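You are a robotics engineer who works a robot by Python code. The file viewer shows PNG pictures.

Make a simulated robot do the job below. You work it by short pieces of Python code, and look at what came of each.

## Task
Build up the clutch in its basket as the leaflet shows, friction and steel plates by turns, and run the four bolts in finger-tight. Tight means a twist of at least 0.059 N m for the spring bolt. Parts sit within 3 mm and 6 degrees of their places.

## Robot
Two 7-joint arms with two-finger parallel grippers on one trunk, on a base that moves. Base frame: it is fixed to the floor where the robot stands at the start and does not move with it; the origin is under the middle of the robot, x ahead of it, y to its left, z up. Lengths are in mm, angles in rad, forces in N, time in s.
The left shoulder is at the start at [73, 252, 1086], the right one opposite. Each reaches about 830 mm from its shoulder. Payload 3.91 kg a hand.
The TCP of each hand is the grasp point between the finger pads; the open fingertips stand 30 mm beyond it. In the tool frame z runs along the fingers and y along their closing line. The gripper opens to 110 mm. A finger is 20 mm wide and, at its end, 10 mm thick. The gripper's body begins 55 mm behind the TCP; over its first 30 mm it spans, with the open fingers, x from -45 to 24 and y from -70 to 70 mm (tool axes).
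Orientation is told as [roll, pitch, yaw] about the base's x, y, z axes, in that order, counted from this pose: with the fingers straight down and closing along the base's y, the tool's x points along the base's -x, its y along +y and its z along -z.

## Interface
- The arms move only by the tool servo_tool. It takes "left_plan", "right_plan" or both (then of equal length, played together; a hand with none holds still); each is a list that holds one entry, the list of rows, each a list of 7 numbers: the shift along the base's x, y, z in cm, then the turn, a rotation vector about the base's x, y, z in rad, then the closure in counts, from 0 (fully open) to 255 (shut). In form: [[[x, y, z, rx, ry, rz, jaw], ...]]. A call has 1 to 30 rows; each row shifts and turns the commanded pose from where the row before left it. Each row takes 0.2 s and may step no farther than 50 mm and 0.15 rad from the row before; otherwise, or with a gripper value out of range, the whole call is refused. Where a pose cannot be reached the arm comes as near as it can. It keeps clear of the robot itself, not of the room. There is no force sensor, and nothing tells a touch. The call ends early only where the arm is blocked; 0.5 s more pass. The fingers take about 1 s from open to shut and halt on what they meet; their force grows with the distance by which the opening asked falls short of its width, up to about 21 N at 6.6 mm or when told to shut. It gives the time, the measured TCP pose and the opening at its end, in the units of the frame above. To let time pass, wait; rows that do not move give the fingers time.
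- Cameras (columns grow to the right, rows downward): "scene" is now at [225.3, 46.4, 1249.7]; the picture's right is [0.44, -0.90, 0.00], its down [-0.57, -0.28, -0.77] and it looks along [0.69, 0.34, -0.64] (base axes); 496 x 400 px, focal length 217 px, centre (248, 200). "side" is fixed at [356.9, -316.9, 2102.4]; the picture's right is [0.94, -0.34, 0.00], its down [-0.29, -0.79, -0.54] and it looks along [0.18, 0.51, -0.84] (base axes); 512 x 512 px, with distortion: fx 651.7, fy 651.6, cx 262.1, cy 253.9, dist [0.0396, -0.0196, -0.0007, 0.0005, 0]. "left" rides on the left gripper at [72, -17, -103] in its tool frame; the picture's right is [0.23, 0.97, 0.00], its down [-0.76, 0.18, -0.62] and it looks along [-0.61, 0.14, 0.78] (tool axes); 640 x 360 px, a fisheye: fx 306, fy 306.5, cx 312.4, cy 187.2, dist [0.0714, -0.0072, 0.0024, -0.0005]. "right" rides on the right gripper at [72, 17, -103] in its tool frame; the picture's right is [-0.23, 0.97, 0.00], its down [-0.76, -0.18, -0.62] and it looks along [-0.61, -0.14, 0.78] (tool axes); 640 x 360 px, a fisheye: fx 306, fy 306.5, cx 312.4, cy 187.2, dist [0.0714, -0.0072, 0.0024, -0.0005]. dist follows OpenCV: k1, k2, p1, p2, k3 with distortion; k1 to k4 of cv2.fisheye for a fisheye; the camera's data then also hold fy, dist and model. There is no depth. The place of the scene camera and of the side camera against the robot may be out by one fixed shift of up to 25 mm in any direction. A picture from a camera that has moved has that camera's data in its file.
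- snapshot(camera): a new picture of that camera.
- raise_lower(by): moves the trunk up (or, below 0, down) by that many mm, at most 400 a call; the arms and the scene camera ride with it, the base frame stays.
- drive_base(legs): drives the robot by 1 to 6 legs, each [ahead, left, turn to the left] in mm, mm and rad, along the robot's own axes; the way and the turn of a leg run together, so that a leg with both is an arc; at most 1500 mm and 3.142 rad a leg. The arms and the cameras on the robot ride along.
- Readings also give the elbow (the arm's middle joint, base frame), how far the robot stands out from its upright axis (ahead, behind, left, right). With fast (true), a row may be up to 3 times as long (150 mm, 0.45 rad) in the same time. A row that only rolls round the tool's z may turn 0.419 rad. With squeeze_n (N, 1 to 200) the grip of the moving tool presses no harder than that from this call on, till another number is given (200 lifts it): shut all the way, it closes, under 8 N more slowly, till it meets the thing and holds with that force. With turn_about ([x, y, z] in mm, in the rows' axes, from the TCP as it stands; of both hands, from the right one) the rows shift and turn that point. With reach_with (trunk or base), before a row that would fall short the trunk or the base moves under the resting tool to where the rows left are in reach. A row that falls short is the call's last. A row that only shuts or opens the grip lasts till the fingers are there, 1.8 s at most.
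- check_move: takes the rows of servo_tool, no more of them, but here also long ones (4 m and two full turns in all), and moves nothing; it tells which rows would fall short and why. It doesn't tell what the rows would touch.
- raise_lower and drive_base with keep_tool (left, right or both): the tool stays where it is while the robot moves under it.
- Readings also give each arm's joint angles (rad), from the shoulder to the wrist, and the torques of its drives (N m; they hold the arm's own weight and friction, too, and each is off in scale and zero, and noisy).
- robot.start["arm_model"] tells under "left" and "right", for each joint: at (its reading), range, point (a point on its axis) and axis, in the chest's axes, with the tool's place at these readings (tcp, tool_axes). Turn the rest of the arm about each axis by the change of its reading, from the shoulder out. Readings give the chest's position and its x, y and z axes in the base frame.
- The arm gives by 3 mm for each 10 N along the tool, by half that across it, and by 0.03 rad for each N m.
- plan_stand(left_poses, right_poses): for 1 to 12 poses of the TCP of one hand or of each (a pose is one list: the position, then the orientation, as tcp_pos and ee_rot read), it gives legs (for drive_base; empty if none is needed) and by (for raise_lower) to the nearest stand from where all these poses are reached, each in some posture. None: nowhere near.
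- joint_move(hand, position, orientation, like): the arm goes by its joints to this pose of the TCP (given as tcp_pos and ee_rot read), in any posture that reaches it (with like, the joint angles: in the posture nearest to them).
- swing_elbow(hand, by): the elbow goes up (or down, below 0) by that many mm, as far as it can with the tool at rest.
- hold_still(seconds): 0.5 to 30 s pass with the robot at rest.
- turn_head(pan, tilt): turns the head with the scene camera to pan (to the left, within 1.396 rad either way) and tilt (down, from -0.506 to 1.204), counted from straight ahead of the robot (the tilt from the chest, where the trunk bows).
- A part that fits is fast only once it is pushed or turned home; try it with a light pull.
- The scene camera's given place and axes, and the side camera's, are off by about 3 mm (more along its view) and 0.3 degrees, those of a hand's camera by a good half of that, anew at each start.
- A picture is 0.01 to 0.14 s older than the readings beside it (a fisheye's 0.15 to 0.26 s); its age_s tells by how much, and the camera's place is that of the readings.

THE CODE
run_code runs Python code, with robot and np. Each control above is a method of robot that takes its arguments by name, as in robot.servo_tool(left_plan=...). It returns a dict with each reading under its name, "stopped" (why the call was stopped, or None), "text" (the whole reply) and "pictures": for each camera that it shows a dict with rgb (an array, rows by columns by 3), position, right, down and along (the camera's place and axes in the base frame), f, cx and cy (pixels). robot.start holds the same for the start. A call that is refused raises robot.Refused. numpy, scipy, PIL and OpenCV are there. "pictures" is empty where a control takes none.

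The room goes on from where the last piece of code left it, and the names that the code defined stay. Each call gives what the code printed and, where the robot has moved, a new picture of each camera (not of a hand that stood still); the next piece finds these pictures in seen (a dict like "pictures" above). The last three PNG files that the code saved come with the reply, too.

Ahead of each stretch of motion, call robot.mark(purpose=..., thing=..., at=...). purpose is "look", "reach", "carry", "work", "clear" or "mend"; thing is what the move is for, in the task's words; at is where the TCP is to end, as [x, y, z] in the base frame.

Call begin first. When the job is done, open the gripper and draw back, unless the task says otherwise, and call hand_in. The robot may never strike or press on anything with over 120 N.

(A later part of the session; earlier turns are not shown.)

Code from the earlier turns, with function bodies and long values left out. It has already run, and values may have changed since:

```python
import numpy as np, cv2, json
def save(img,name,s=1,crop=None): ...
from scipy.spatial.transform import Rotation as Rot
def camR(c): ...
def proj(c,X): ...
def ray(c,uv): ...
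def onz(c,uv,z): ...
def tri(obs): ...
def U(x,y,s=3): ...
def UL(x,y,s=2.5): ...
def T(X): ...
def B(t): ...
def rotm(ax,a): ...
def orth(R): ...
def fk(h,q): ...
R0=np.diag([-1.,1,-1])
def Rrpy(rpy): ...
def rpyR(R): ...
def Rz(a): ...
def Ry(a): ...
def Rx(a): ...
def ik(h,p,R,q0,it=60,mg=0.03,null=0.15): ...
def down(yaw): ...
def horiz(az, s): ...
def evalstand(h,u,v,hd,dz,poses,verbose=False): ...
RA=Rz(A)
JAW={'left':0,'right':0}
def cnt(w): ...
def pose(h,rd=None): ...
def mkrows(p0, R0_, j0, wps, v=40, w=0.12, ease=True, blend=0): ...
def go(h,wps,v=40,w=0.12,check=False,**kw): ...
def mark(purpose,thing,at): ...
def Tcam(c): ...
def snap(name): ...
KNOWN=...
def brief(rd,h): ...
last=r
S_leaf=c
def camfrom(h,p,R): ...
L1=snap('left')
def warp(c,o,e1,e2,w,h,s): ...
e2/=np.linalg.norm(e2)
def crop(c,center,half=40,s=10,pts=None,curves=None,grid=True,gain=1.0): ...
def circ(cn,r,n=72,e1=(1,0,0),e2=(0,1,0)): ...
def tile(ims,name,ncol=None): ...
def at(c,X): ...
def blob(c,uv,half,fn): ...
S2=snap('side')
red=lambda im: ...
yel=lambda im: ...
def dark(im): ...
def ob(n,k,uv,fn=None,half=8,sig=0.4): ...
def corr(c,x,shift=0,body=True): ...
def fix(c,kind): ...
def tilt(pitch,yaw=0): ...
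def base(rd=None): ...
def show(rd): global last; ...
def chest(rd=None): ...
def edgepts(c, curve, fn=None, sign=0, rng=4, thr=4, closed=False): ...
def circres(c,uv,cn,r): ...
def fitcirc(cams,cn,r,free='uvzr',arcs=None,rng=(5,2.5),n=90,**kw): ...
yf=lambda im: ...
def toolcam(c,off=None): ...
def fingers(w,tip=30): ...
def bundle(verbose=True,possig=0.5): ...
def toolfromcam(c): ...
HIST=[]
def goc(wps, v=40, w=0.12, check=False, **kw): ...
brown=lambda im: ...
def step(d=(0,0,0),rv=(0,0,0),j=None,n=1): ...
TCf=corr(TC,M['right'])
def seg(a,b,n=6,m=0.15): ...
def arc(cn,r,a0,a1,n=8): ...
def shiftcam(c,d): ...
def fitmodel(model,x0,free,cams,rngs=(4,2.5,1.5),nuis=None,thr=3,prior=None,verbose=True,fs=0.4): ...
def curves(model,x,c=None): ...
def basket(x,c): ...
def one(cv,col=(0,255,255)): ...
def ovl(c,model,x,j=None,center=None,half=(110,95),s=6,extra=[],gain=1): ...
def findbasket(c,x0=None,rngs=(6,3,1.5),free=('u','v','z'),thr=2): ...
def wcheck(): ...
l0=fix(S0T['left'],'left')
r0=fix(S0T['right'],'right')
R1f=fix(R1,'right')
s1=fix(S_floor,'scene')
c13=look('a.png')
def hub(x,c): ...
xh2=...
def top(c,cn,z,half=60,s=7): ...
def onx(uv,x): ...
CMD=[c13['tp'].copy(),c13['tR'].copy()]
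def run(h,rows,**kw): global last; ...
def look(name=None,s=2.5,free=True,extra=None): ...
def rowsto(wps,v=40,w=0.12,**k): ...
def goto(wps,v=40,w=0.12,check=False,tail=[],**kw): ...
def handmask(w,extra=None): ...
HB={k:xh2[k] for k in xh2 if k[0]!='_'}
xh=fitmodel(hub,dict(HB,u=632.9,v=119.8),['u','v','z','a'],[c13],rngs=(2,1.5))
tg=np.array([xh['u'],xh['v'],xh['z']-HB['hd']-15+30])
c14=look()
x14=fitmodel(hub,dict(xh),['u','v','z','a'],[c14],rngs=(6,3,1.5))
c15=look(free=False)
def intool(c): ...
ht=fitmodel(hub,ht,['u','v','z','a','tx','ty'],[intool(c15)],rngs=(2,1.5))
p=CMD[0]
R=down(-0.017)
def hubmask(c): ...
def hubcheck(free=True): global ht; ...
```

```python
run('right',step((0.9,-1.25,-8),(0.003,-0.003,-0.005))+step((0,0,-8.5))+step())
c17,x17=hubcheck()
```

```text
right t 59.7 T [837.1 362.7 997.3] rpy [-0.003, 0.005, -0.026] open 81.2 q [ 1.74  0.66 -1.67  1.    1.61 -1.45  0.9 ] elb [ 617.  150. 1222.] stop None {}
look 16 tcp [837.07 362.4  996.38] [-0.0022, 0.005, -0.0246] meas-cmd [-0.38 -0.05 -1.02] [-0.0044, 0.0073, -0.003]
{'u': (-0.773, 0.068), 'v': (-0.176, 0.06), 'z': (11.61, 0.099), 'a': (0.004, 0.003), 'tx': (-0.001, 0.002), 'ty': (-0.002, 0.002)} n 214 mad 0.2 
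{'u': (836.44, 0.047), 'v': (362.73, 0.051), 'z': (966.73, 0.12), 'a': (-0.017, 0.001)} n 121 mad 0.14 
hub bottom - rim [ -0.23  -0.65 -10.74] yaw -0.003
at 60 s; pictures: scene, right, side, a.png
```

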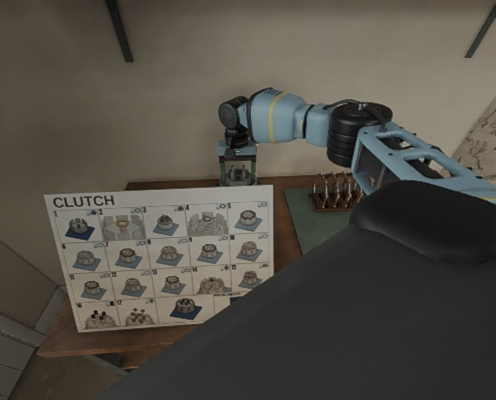

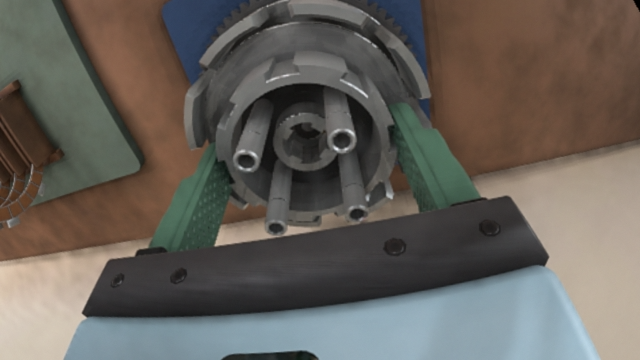

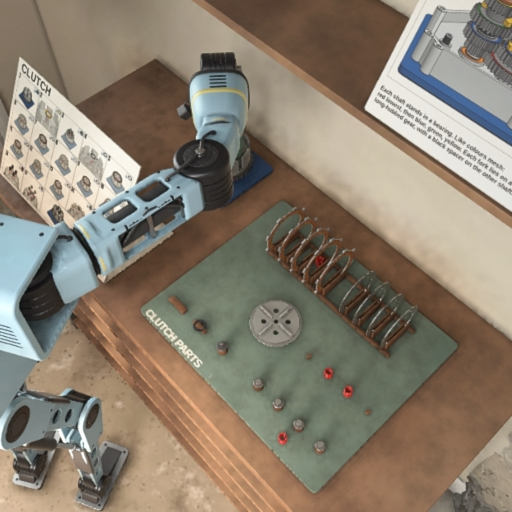

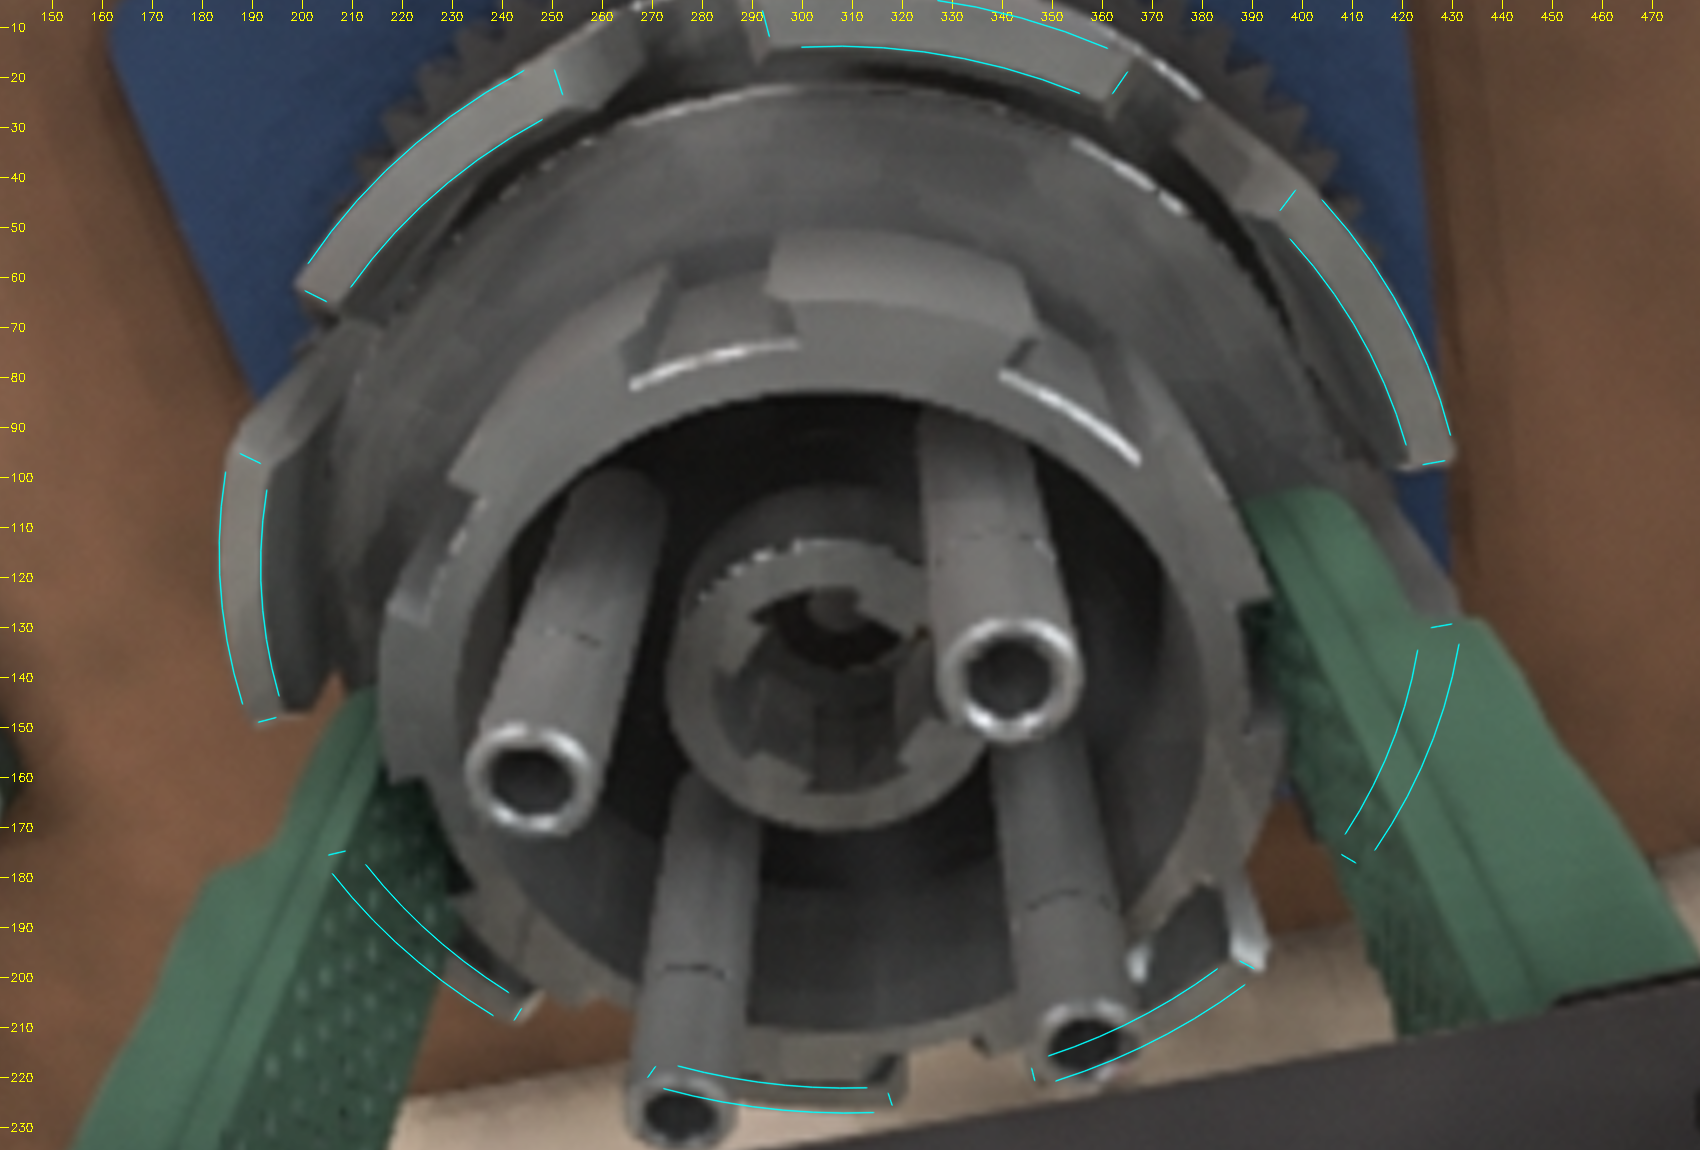

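```python
run('right',step((0.2,0.5,-3))+step((0,0,-11),n=3)+step())
c18,x18=hubcheck(False); print(last['right_joint torques'])
```

```text
right t 61.1 T [837.5 363.4 983.2] rpy [-0.001, 0.005, -0.026] open 81.2 q [ 1.73  0.65 -1.7   0.99  1.62 -1.41  0.9 ] elb [ 620.  151. 1223.] stop None {}
look 17 tcp [835.4  362.73 981.7 ] [-0.0003, 0.0028, -0.0251] meas-cmd [-2.15 -0.22 -1.44] [-0.0016, 0.0036, -0.0029]
{'u': (-0.733, 0.066), 'v': (-0.172, 0.057), 'z': (11.46, 0.095), 'a': (0.004, 0.003), 'tx': (-0.002, 0.002), 'ty': (-0.005, 0.002)} n 221 mad 0.2 
{'u': (835.06, 0.055), 'v': (362.93, 0.056), 'z': (966.65, 0.123), 'a': (-0.015, 0.001)} n 92 mad 0.2 
hub bottom - rim [ -0.26  -0.49 -25.49] yaw -0.006
[21.56, -0.27, 8.12, -0.48, -0.08, -0.13, 0.02]
at 61 s; pictures: scene, right, side, a.png
```

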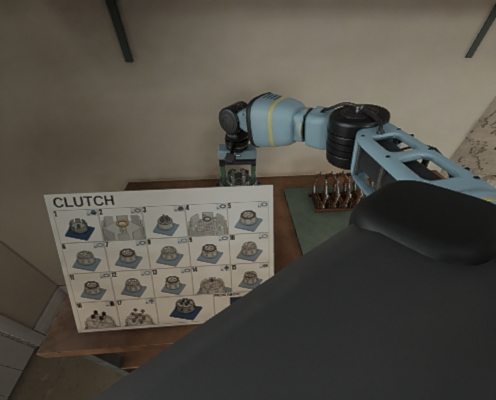

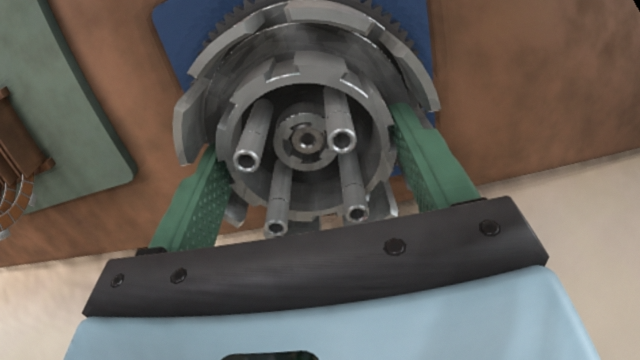

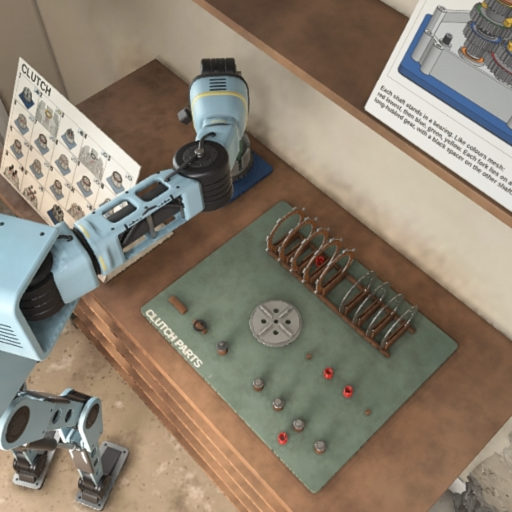

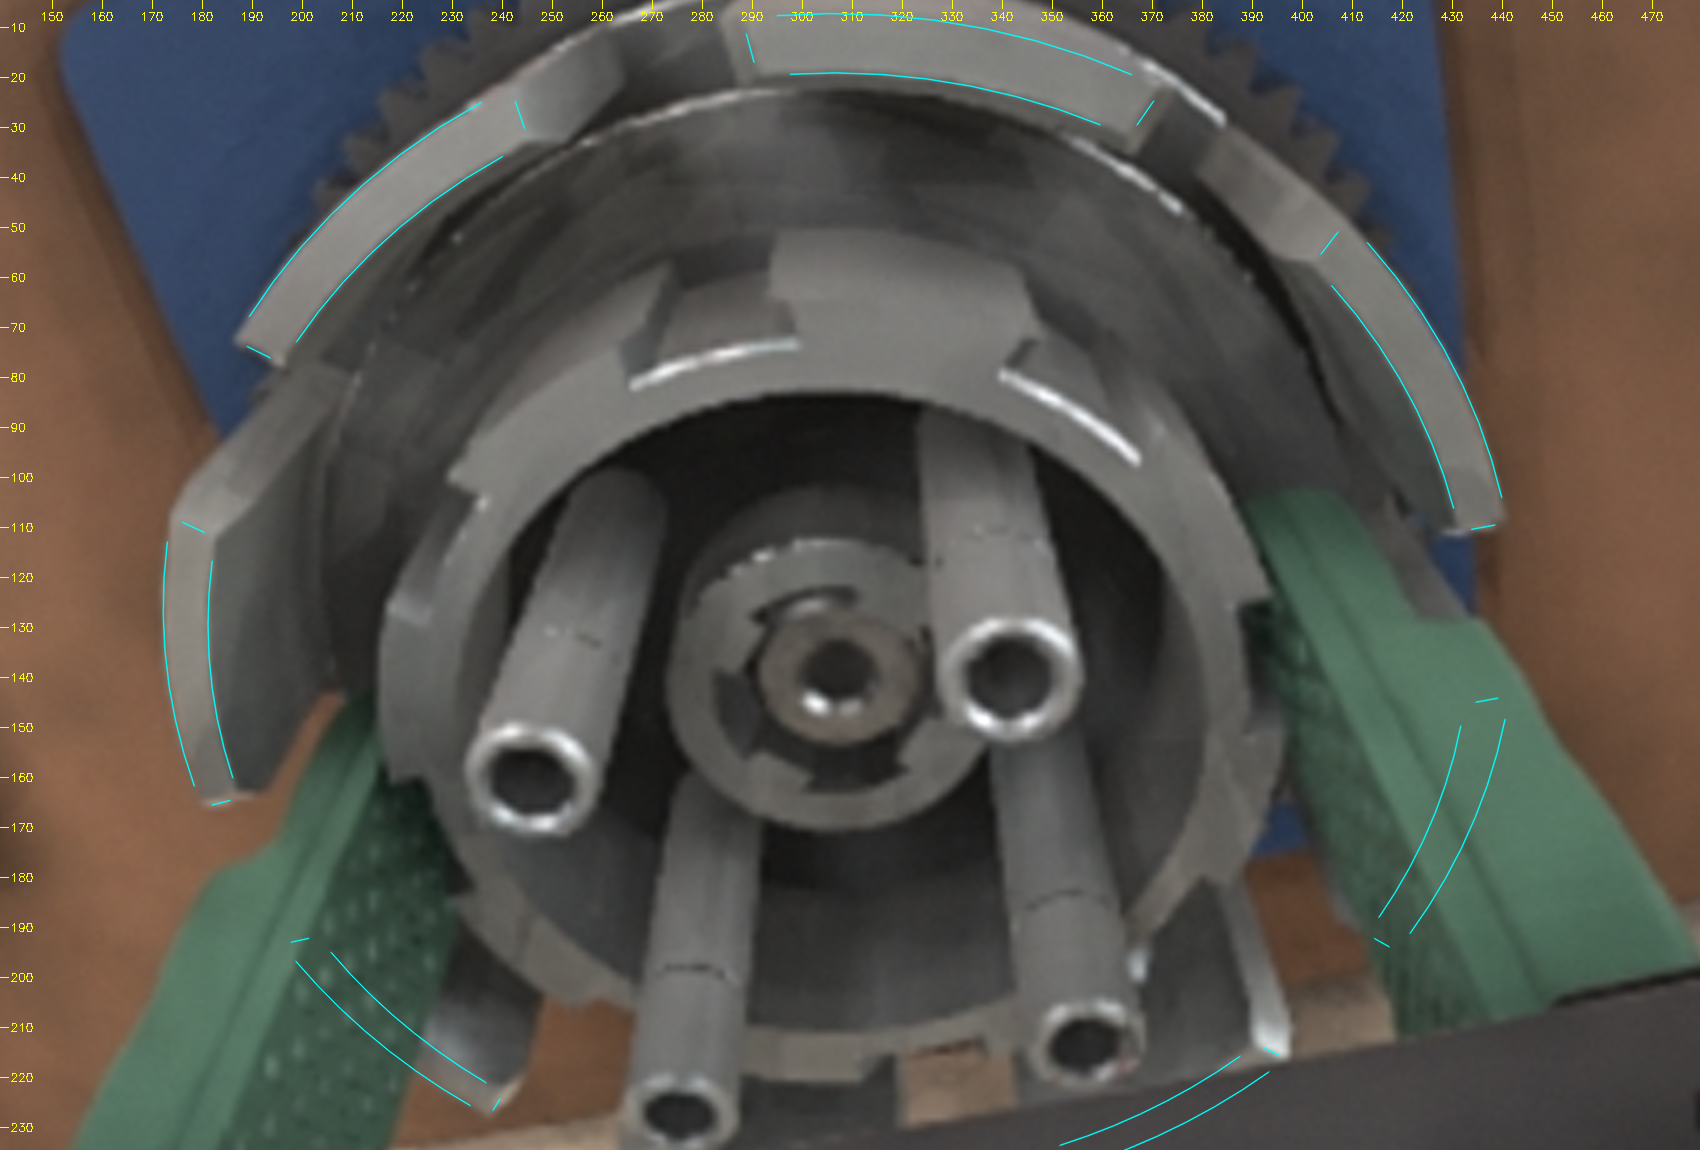

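```python
run('right',step((0,0.2,-13),n=3)+step())
c19,x19=hubcheck(False); print(last['right_joint torques'])
```

```text
right t 62.0 T [836.1 362.9 972.7] rpy [-0.001, 0.003, -0.026] open 81.2 q [ 1.71  0.64 -1.7   0.98  1.62 -1.4   0.89] elb [ 616.  156. 1217.] stop None {}
look 18 tcp [836.13 364.46 972.08] [0.0012, 0.0014, -0.0255] meas-cmd [-1.42  1.31  1.94] [-0.0001, 0.0021, -0.0033]
{'u': (-0.702, 0.061), 'v': (-0.16, 0.059), 'z': (11.42, 0.092), 'a': (0.003, 0.003), 'tx': (-0.004, 0.002), 'ty': (-0.004, 0.002)} n 223 mad 0.18 
{'u': (835.49, 0.045), 'v': (363.88, 0.049), 'z': (966.61, 0.111), 'a': (-0.016, 0.001)} n 89 mad 0.14 
hub bottom - rim [  0.1    0.25 -35.1 ] yaw -0.007
[18.58, 0.18, 6.47, -0.36, -0.04, 0.18, 0.08]
at 62 s; pictures: scene, right, side, a.png
```

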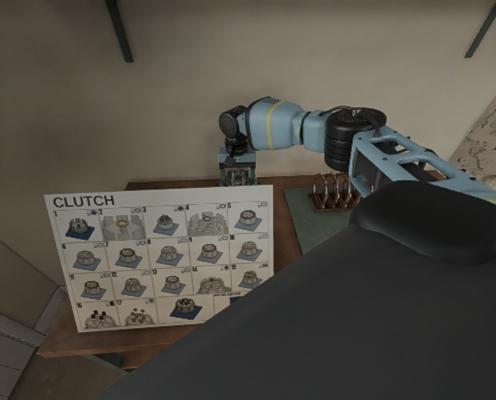

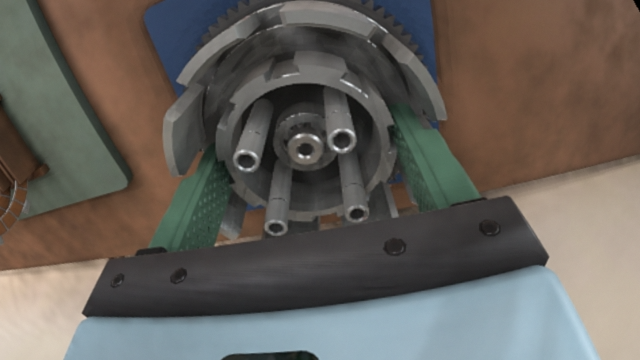

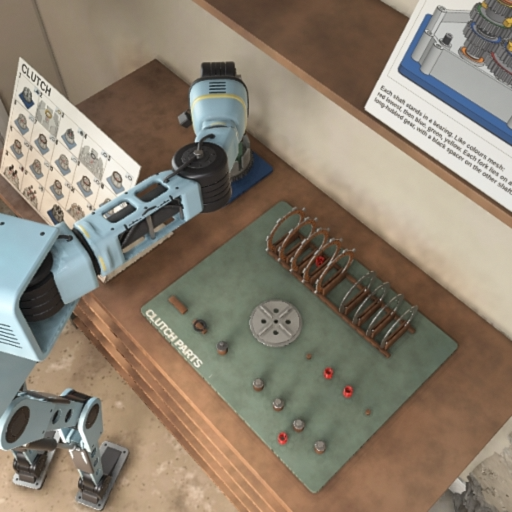

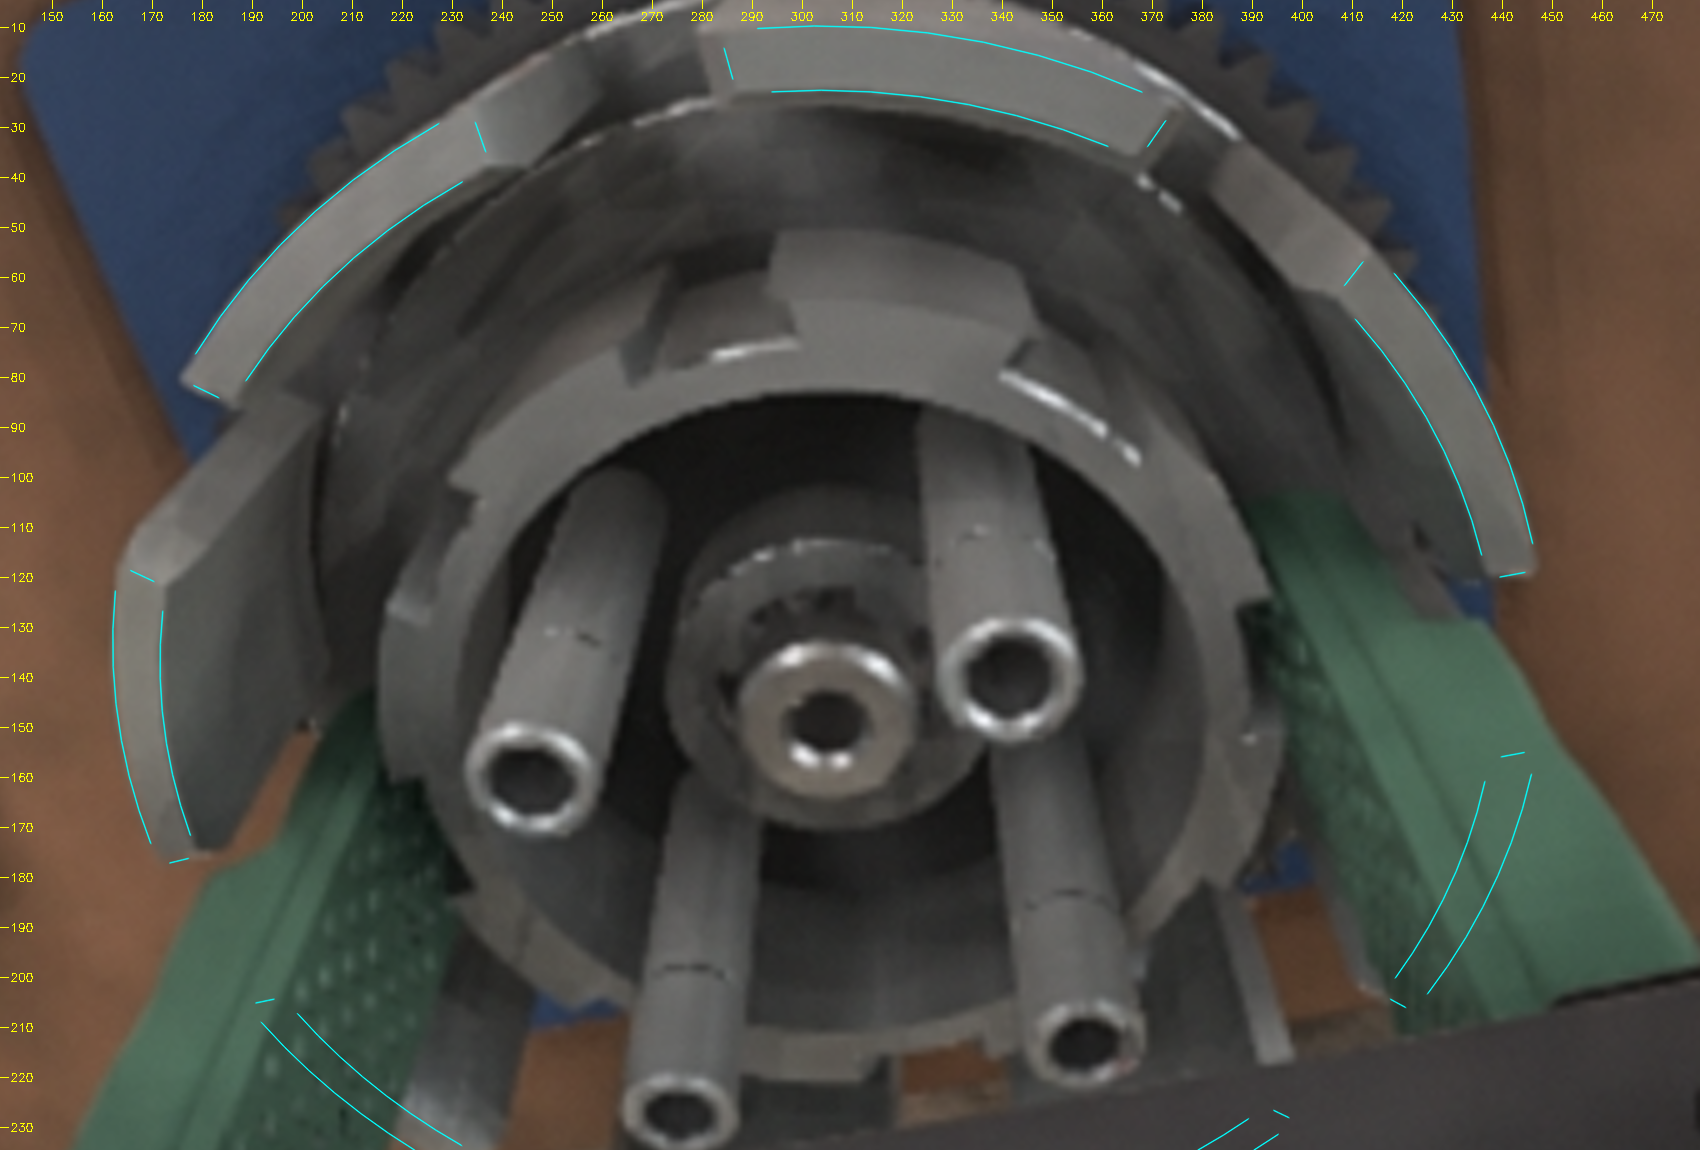

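```python
mark('clear','hub',(836,363,1040))
run('right',step((0,0,1.5),j=cnt(89))+step())
d2=fix(S2,'side')
Q=(512,75,897)
tile([crop(cc,at(cc,Q),hf,s) for cc,hf,s in ((l0,25,12),(r0,25,12),(R1f,25,12),(d2,15,20),(s1,15,20),(fix(S_leaf,'scene'),15,20))],'a.png',3)
Q=(512,8,910)
tile([crop(cc,at(cc,Q),hf,s) for cc,hf,s in ((l0,25,12),(r0,25,12),(R1f,25,12),(d2,15,20),(s1,15,20),(fix(S_leaf,'scene'),15,20))],'b.png',3)
save(np.hstack([warp(l0,(584-6-24*0.49,740-11-255,1152-6-24*.87),(0,-1,0),e2,100,85,8),warp(fix(L1,'left'),(584-6-160*0.49,740-11-255,1152-6-160*.87),(0,-1,0),e2,100,85,8)]),'c.png')
```

```text
right t 63.1 T [836.7 362.9 971.9] rpy [-0.001, 0.003, -0.026] open 81.3 q [ 1.71  0.64 -1.7   0.98  1.62 -1.4   0.89] elb [ 617.  152. 1217.] stop None {}
at 63 s; pictures: scene, side, a.png, b.png, c.png
```

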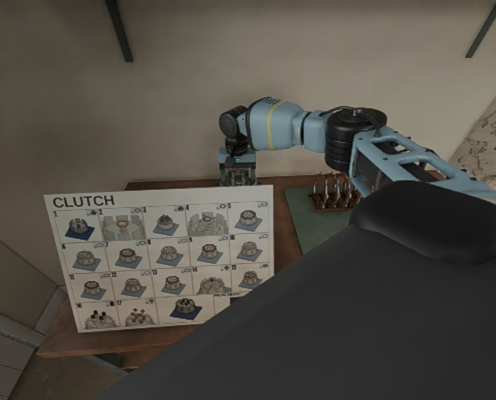

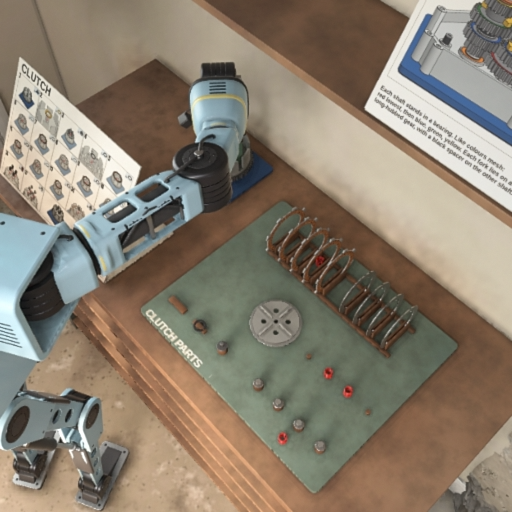

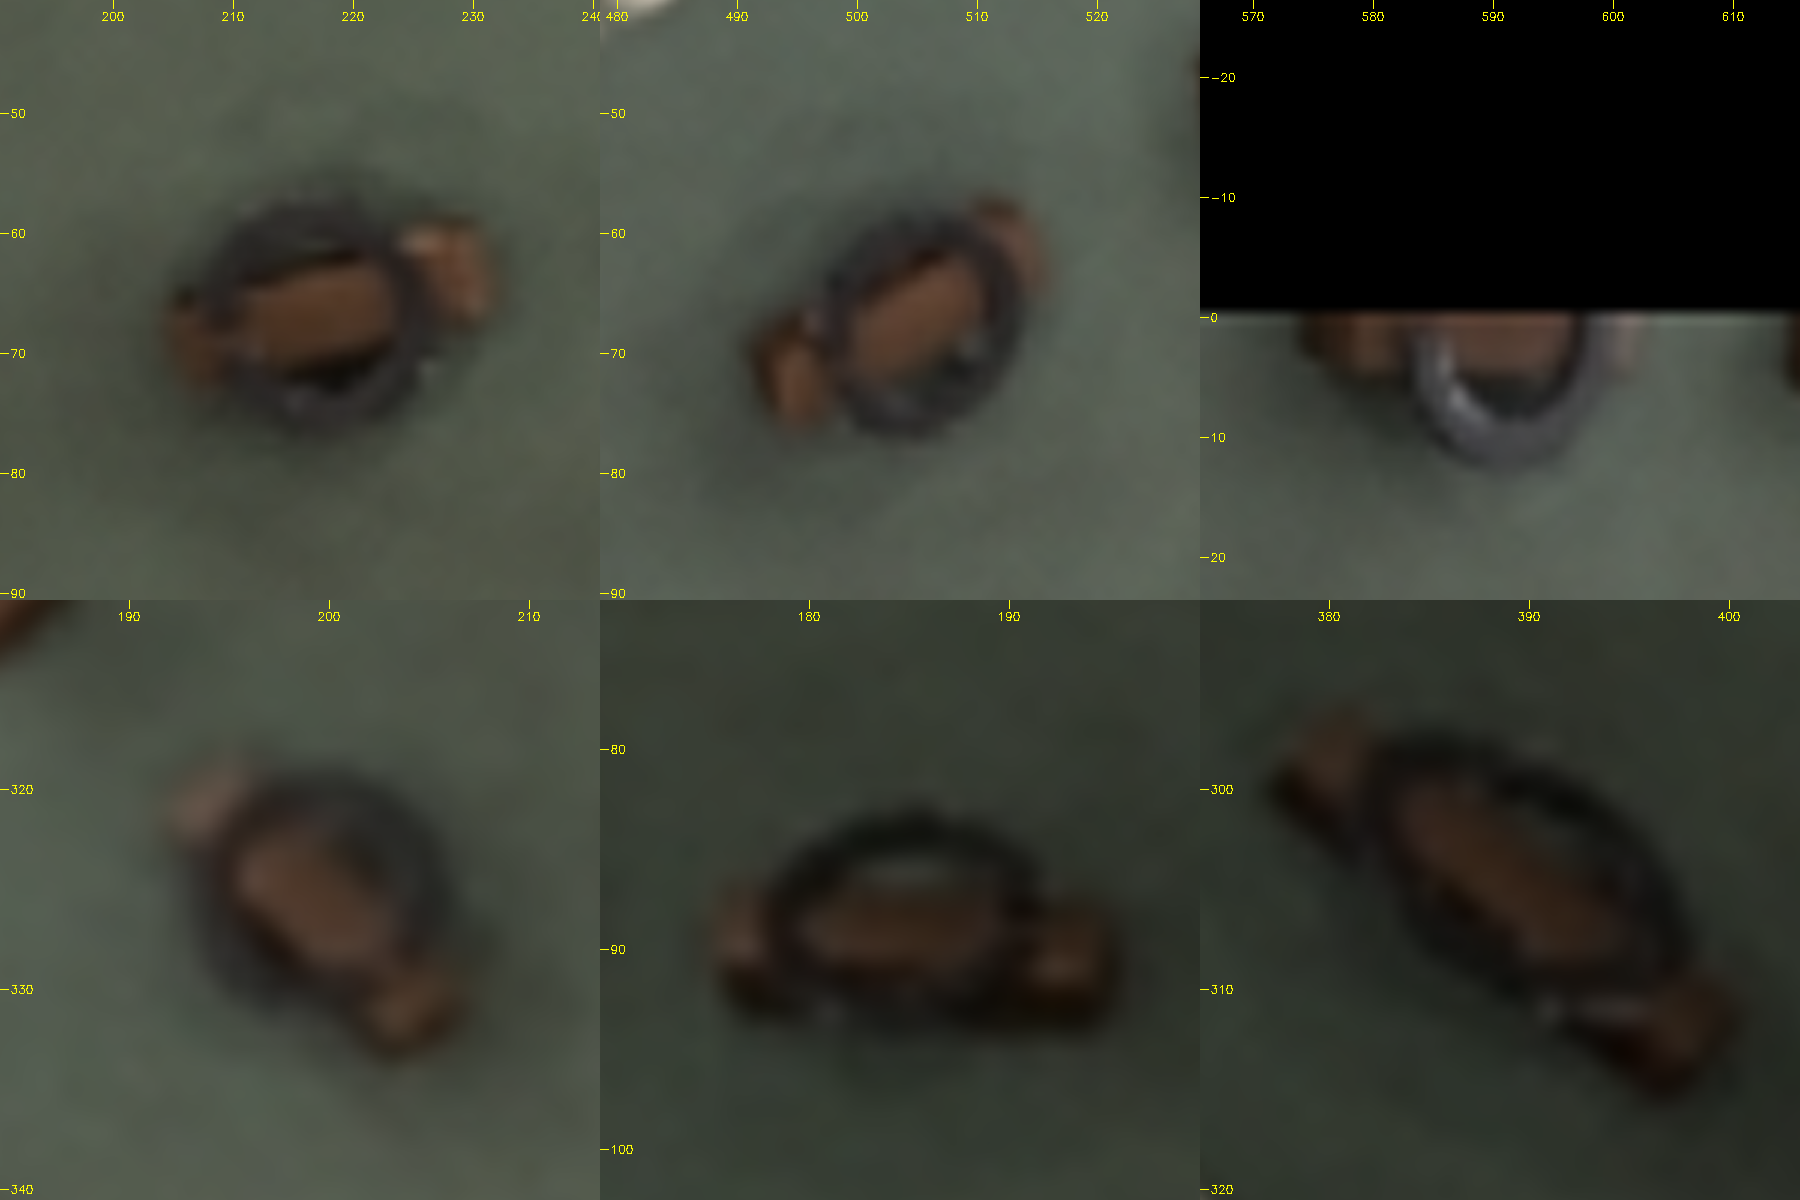

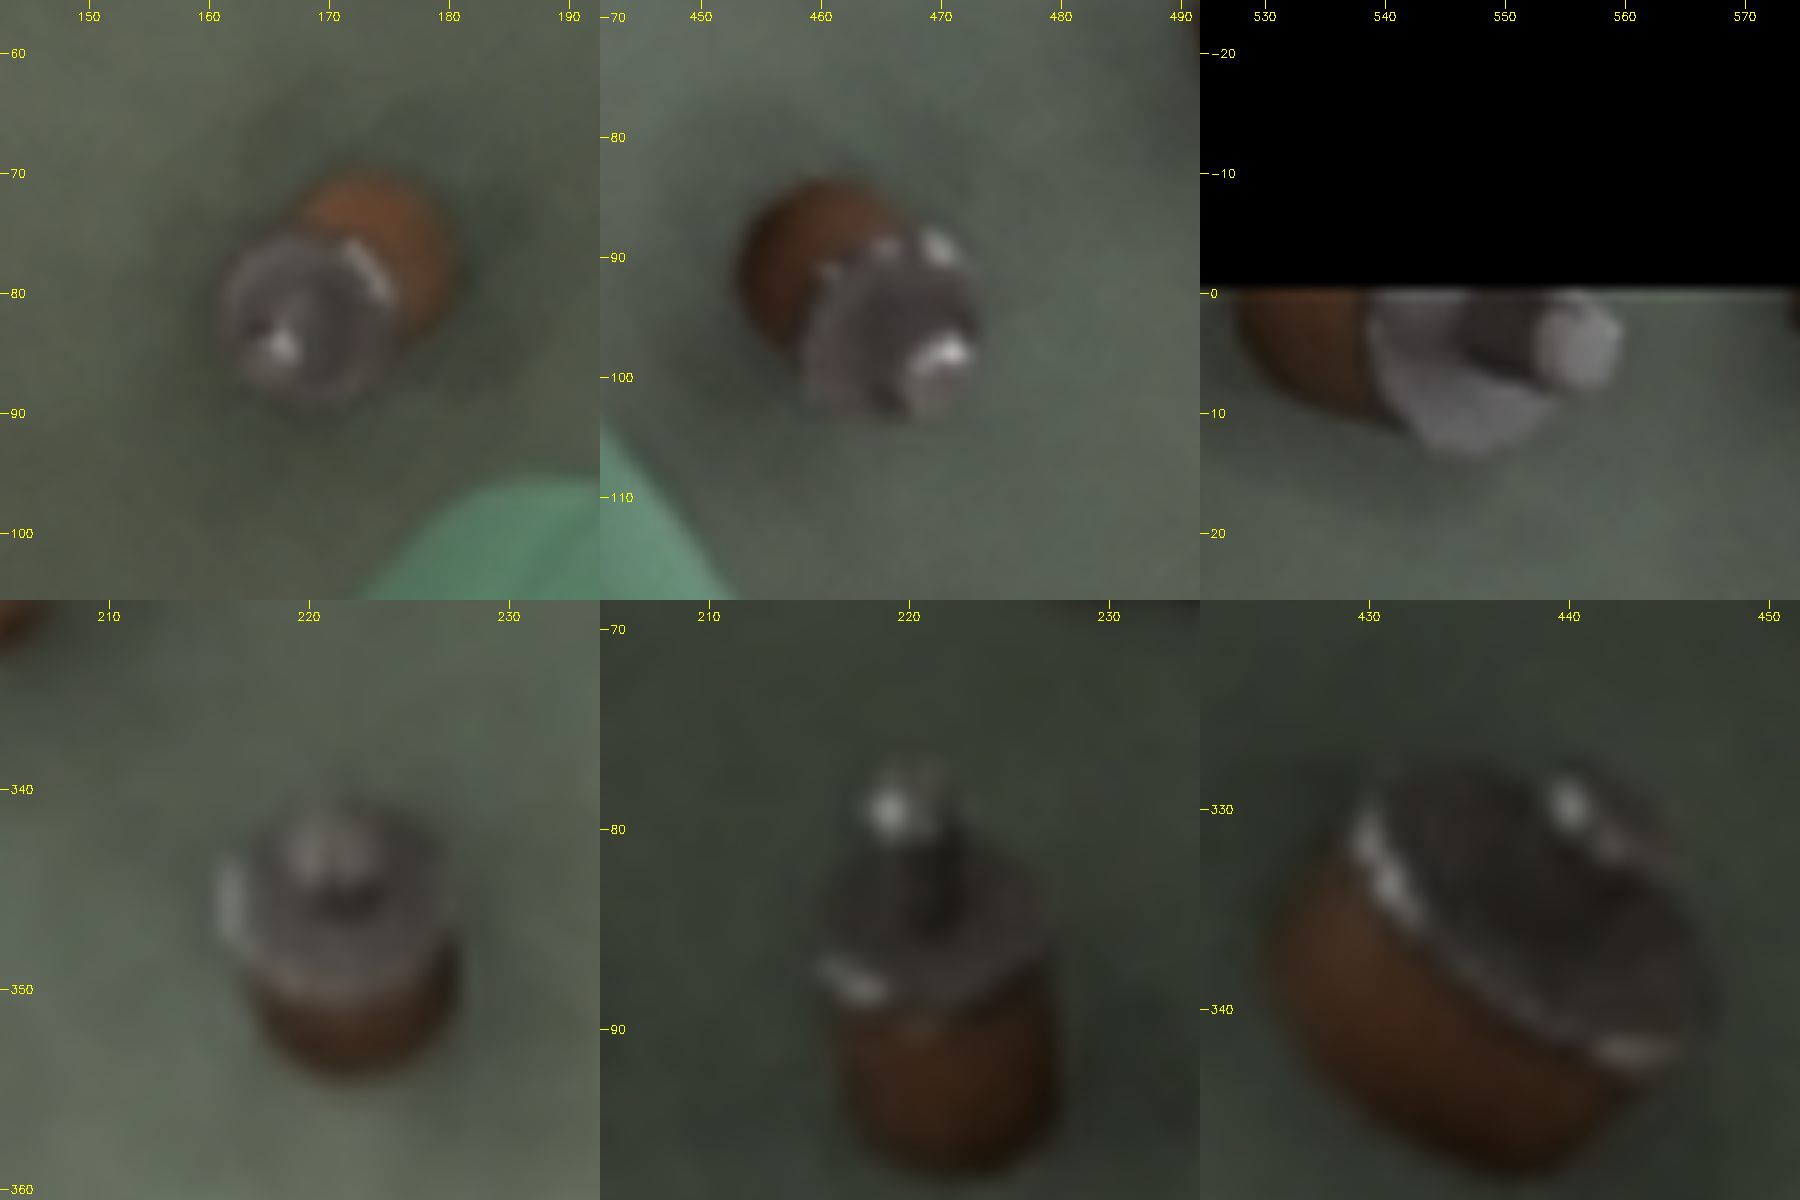

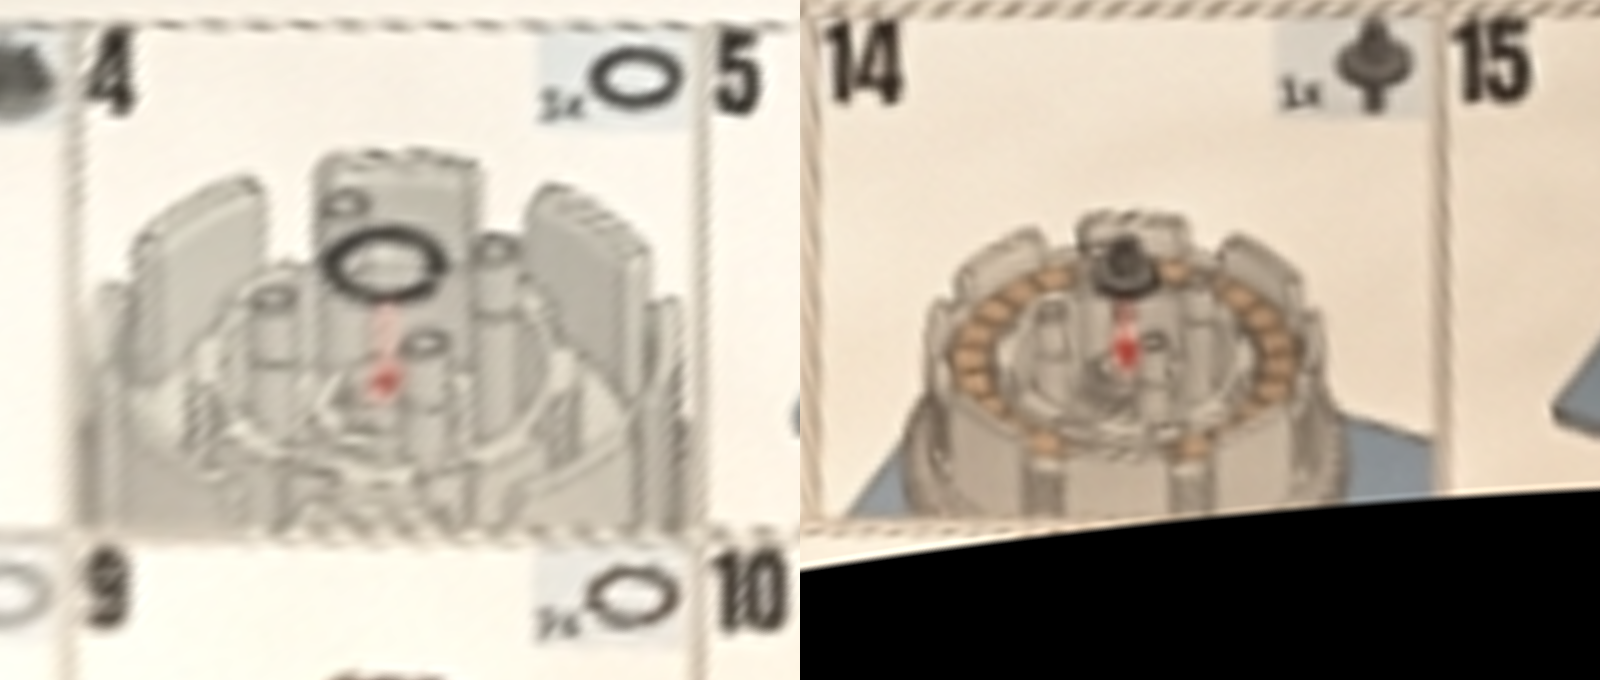

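```python
def step(d=(0,0,0),rv=(0,0,0),j=None,n=1):
    return [[float(a) for a in np.r_[RA@np.array(d,float)/10/n,RA@np.array(rv,float)/n]]+[None if j is None else float(j)] for i in range(n)]
def filljaw(rows):
    j=JAW['right']; out=[]
    for r_ in rows:
        if r_[6] is not None: j=r_[6]
        out.append(list(r_[:6])+[float(j)])
    return out
_run=run
def run(h,rows,**kw): return _run(h,filljaw(rows),**kw)
def goto(wps,v=40,w=0.12,check=False,tail=[],head=[],**kw):
    rows=filljaw(rowsto(wps,v,w)+tail)
    if check:
        print(len(rows),robot.check_move(right_plan=[rows[:30]])['text']); return
    return run('right',rows,**kw)
run('right',step(j=cnt(89)))
sl=fix(S_leaf,'scene')
RG,e=tri([(l0,(217.3,67)),(r0,(505.3,67.7)),(d2,(199.7,325.5)),(s1,(184.8,88)),(sl,(390,304.7))]); print(RG,e)
LF,e=tri([(l0,(168,82.5)),(r0,(465.5,96)),(d2,(221.7,345.3)),(s1,(221.3,84.3)),(sl,(438,335))]); print(LF,e)
LT,e=tri([(l0,(165,85.7)),(r0,(469.5,100.3)),(d2,(221,342.3)),(s1,(220.3,78.3)),(R1f,(556,4))]); print(LT,e)
cp,cr=chest(); print(cp+cr@[20,-252,0])
for z in (925,945,965):
  for yaw in (0,-0.8,-1.57):
    q,err,mg,pts=ik('right',cr.T@(np.array([RG[0],RG[1],z])-cp),cr.T@down(yaw),[1.6,1.6,-1.8,2.1,1.36,-1.2,1.0]); print(z,yaw,q,round(err,1),(cp+cr@pts[3]).round())
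goto([((836,363,1030),down(0)),((715,190,1030),None),((580,90,975),None),((RG[0],RG[1],945),None),((RG[0],RG[1],925),None)],check=True)
```

```text
right t 64.3 T [836.6 363.4 973.4] rpy [-0.001, 0.003, -0.026] open 88.5 q [ 1.71  0.64 -1.7   0.98  1.62 -1.4   0.89] elb [ 616.  156. 1214.] stop None {}
[514.76  75.84 896.23] [array([-0.2,  0.5]), array([-0.3, -0.1]), array([-0. , -0.1]), array([-0.1, -0.7]), array([-0.6,  0.6])]
[514.51   6.21 908.18] [array([0.4, 0. ]), array([ 0.5, -0.2]), array([0.2, 0.4]), array([-0.5, -0.8]), array([0.5, 1.2])]
[514.06   6.44 920.76] [array([-0.3, -0.2]), array([ 0.5, -1. ]), array([0.3, 0.8]), array([-0.4, -0.8]), array([-0.3,  1.2])]
[ 286.22  161.71 1240.15]
925 0 [ 1.11  1.9  -1.58  2.45  1.17 -1.01  1.2 ] 0.0 [ 397. -150. 1289.]
925 -0.8 [ 1.16  1.9  -1.62  2.45  1.17 -1.02  1.99] 0.0 [ 394. -152. 1285.]
925 -1.57 [ 1.34  1.91 -1.76  2.45  1.17 -1.08  2.73] 0.0 [ 384. -156. 1270.]
945 0 [ 1.16  1.94 -1.55  2.48  1.23 -1.06  1.16] 0.0 [ 383. -153. 1294.]
945 -0.8 [ 1.21  1.94 -1.59  2.48  1.23 -1.07  1.95] 0.0 [ 381. -155. 1290.]
945 -1.57 [ 1.37  1.95 -1.71  2.48  1.23 -1.13  2.7 ] 0.0 [ 372. -159. 1275.]
965 0 [ 1.22  1.98 -1.52  2.48  1.3  -1.11  1.12] 14.9 [ 370. -157. 1298.]
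965 -0.8 [ 1.25  1.98 -1.55  2.48  1.3  -1.13  1.92] 14.9 [ 368. -158. 1294.]
965 -1.57 [ 1.39  1.98 -1.65  2.48  1.3  -1.18  2.67] 14.7 [ 361. -162. 1279.]
15 every row is in reach
at 64 s; pictures: scene, right, side
```

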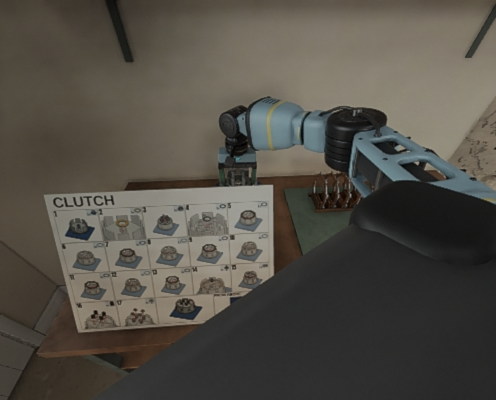

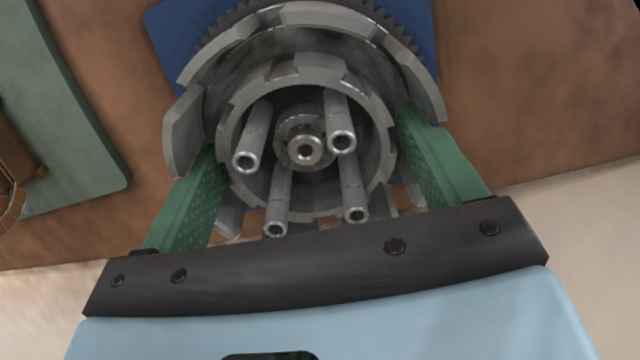

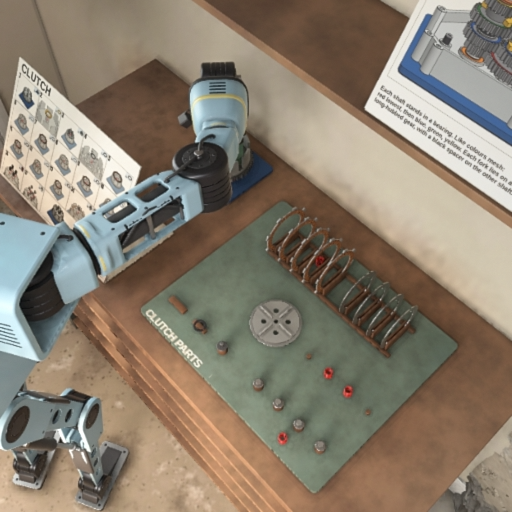

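```python
mark('reach','retaining ring',(RG[0],RG[1],925))
goto([(CMD[0]+[0,0,50],None,None,25),((800,310,1040),down(0),cnt(75)),((715,190,1030),None,cnt(50)),((580,95,975),None,cnt(38)),((RG[0],RG[1],941),None,None,25)],tail=step()+step())
c20=look('b.png')
tile([crop(c20,at(c20,RG),(70,50),11,gain=1.3)],'a.png')
```

```text
right t 68.0 T [515.6  76.1 941.2] rpy [-0.001, 0.005, 0.002] open 38.6 q [ 1.66  1.97 -1.93  2.48  1.22 -1.24  1.08] elb [ 359. -163. 1238.] stop None {}
look 19 tcp [515.54  76.49 942.98] [0.0003, 0.0044, 0.0037] meas-cmd [0.78 0.65 1.98] [0.0003, 0.0044, 0.0037]
at 68 s; pictures: scene, right, side, b.png, a.png
```

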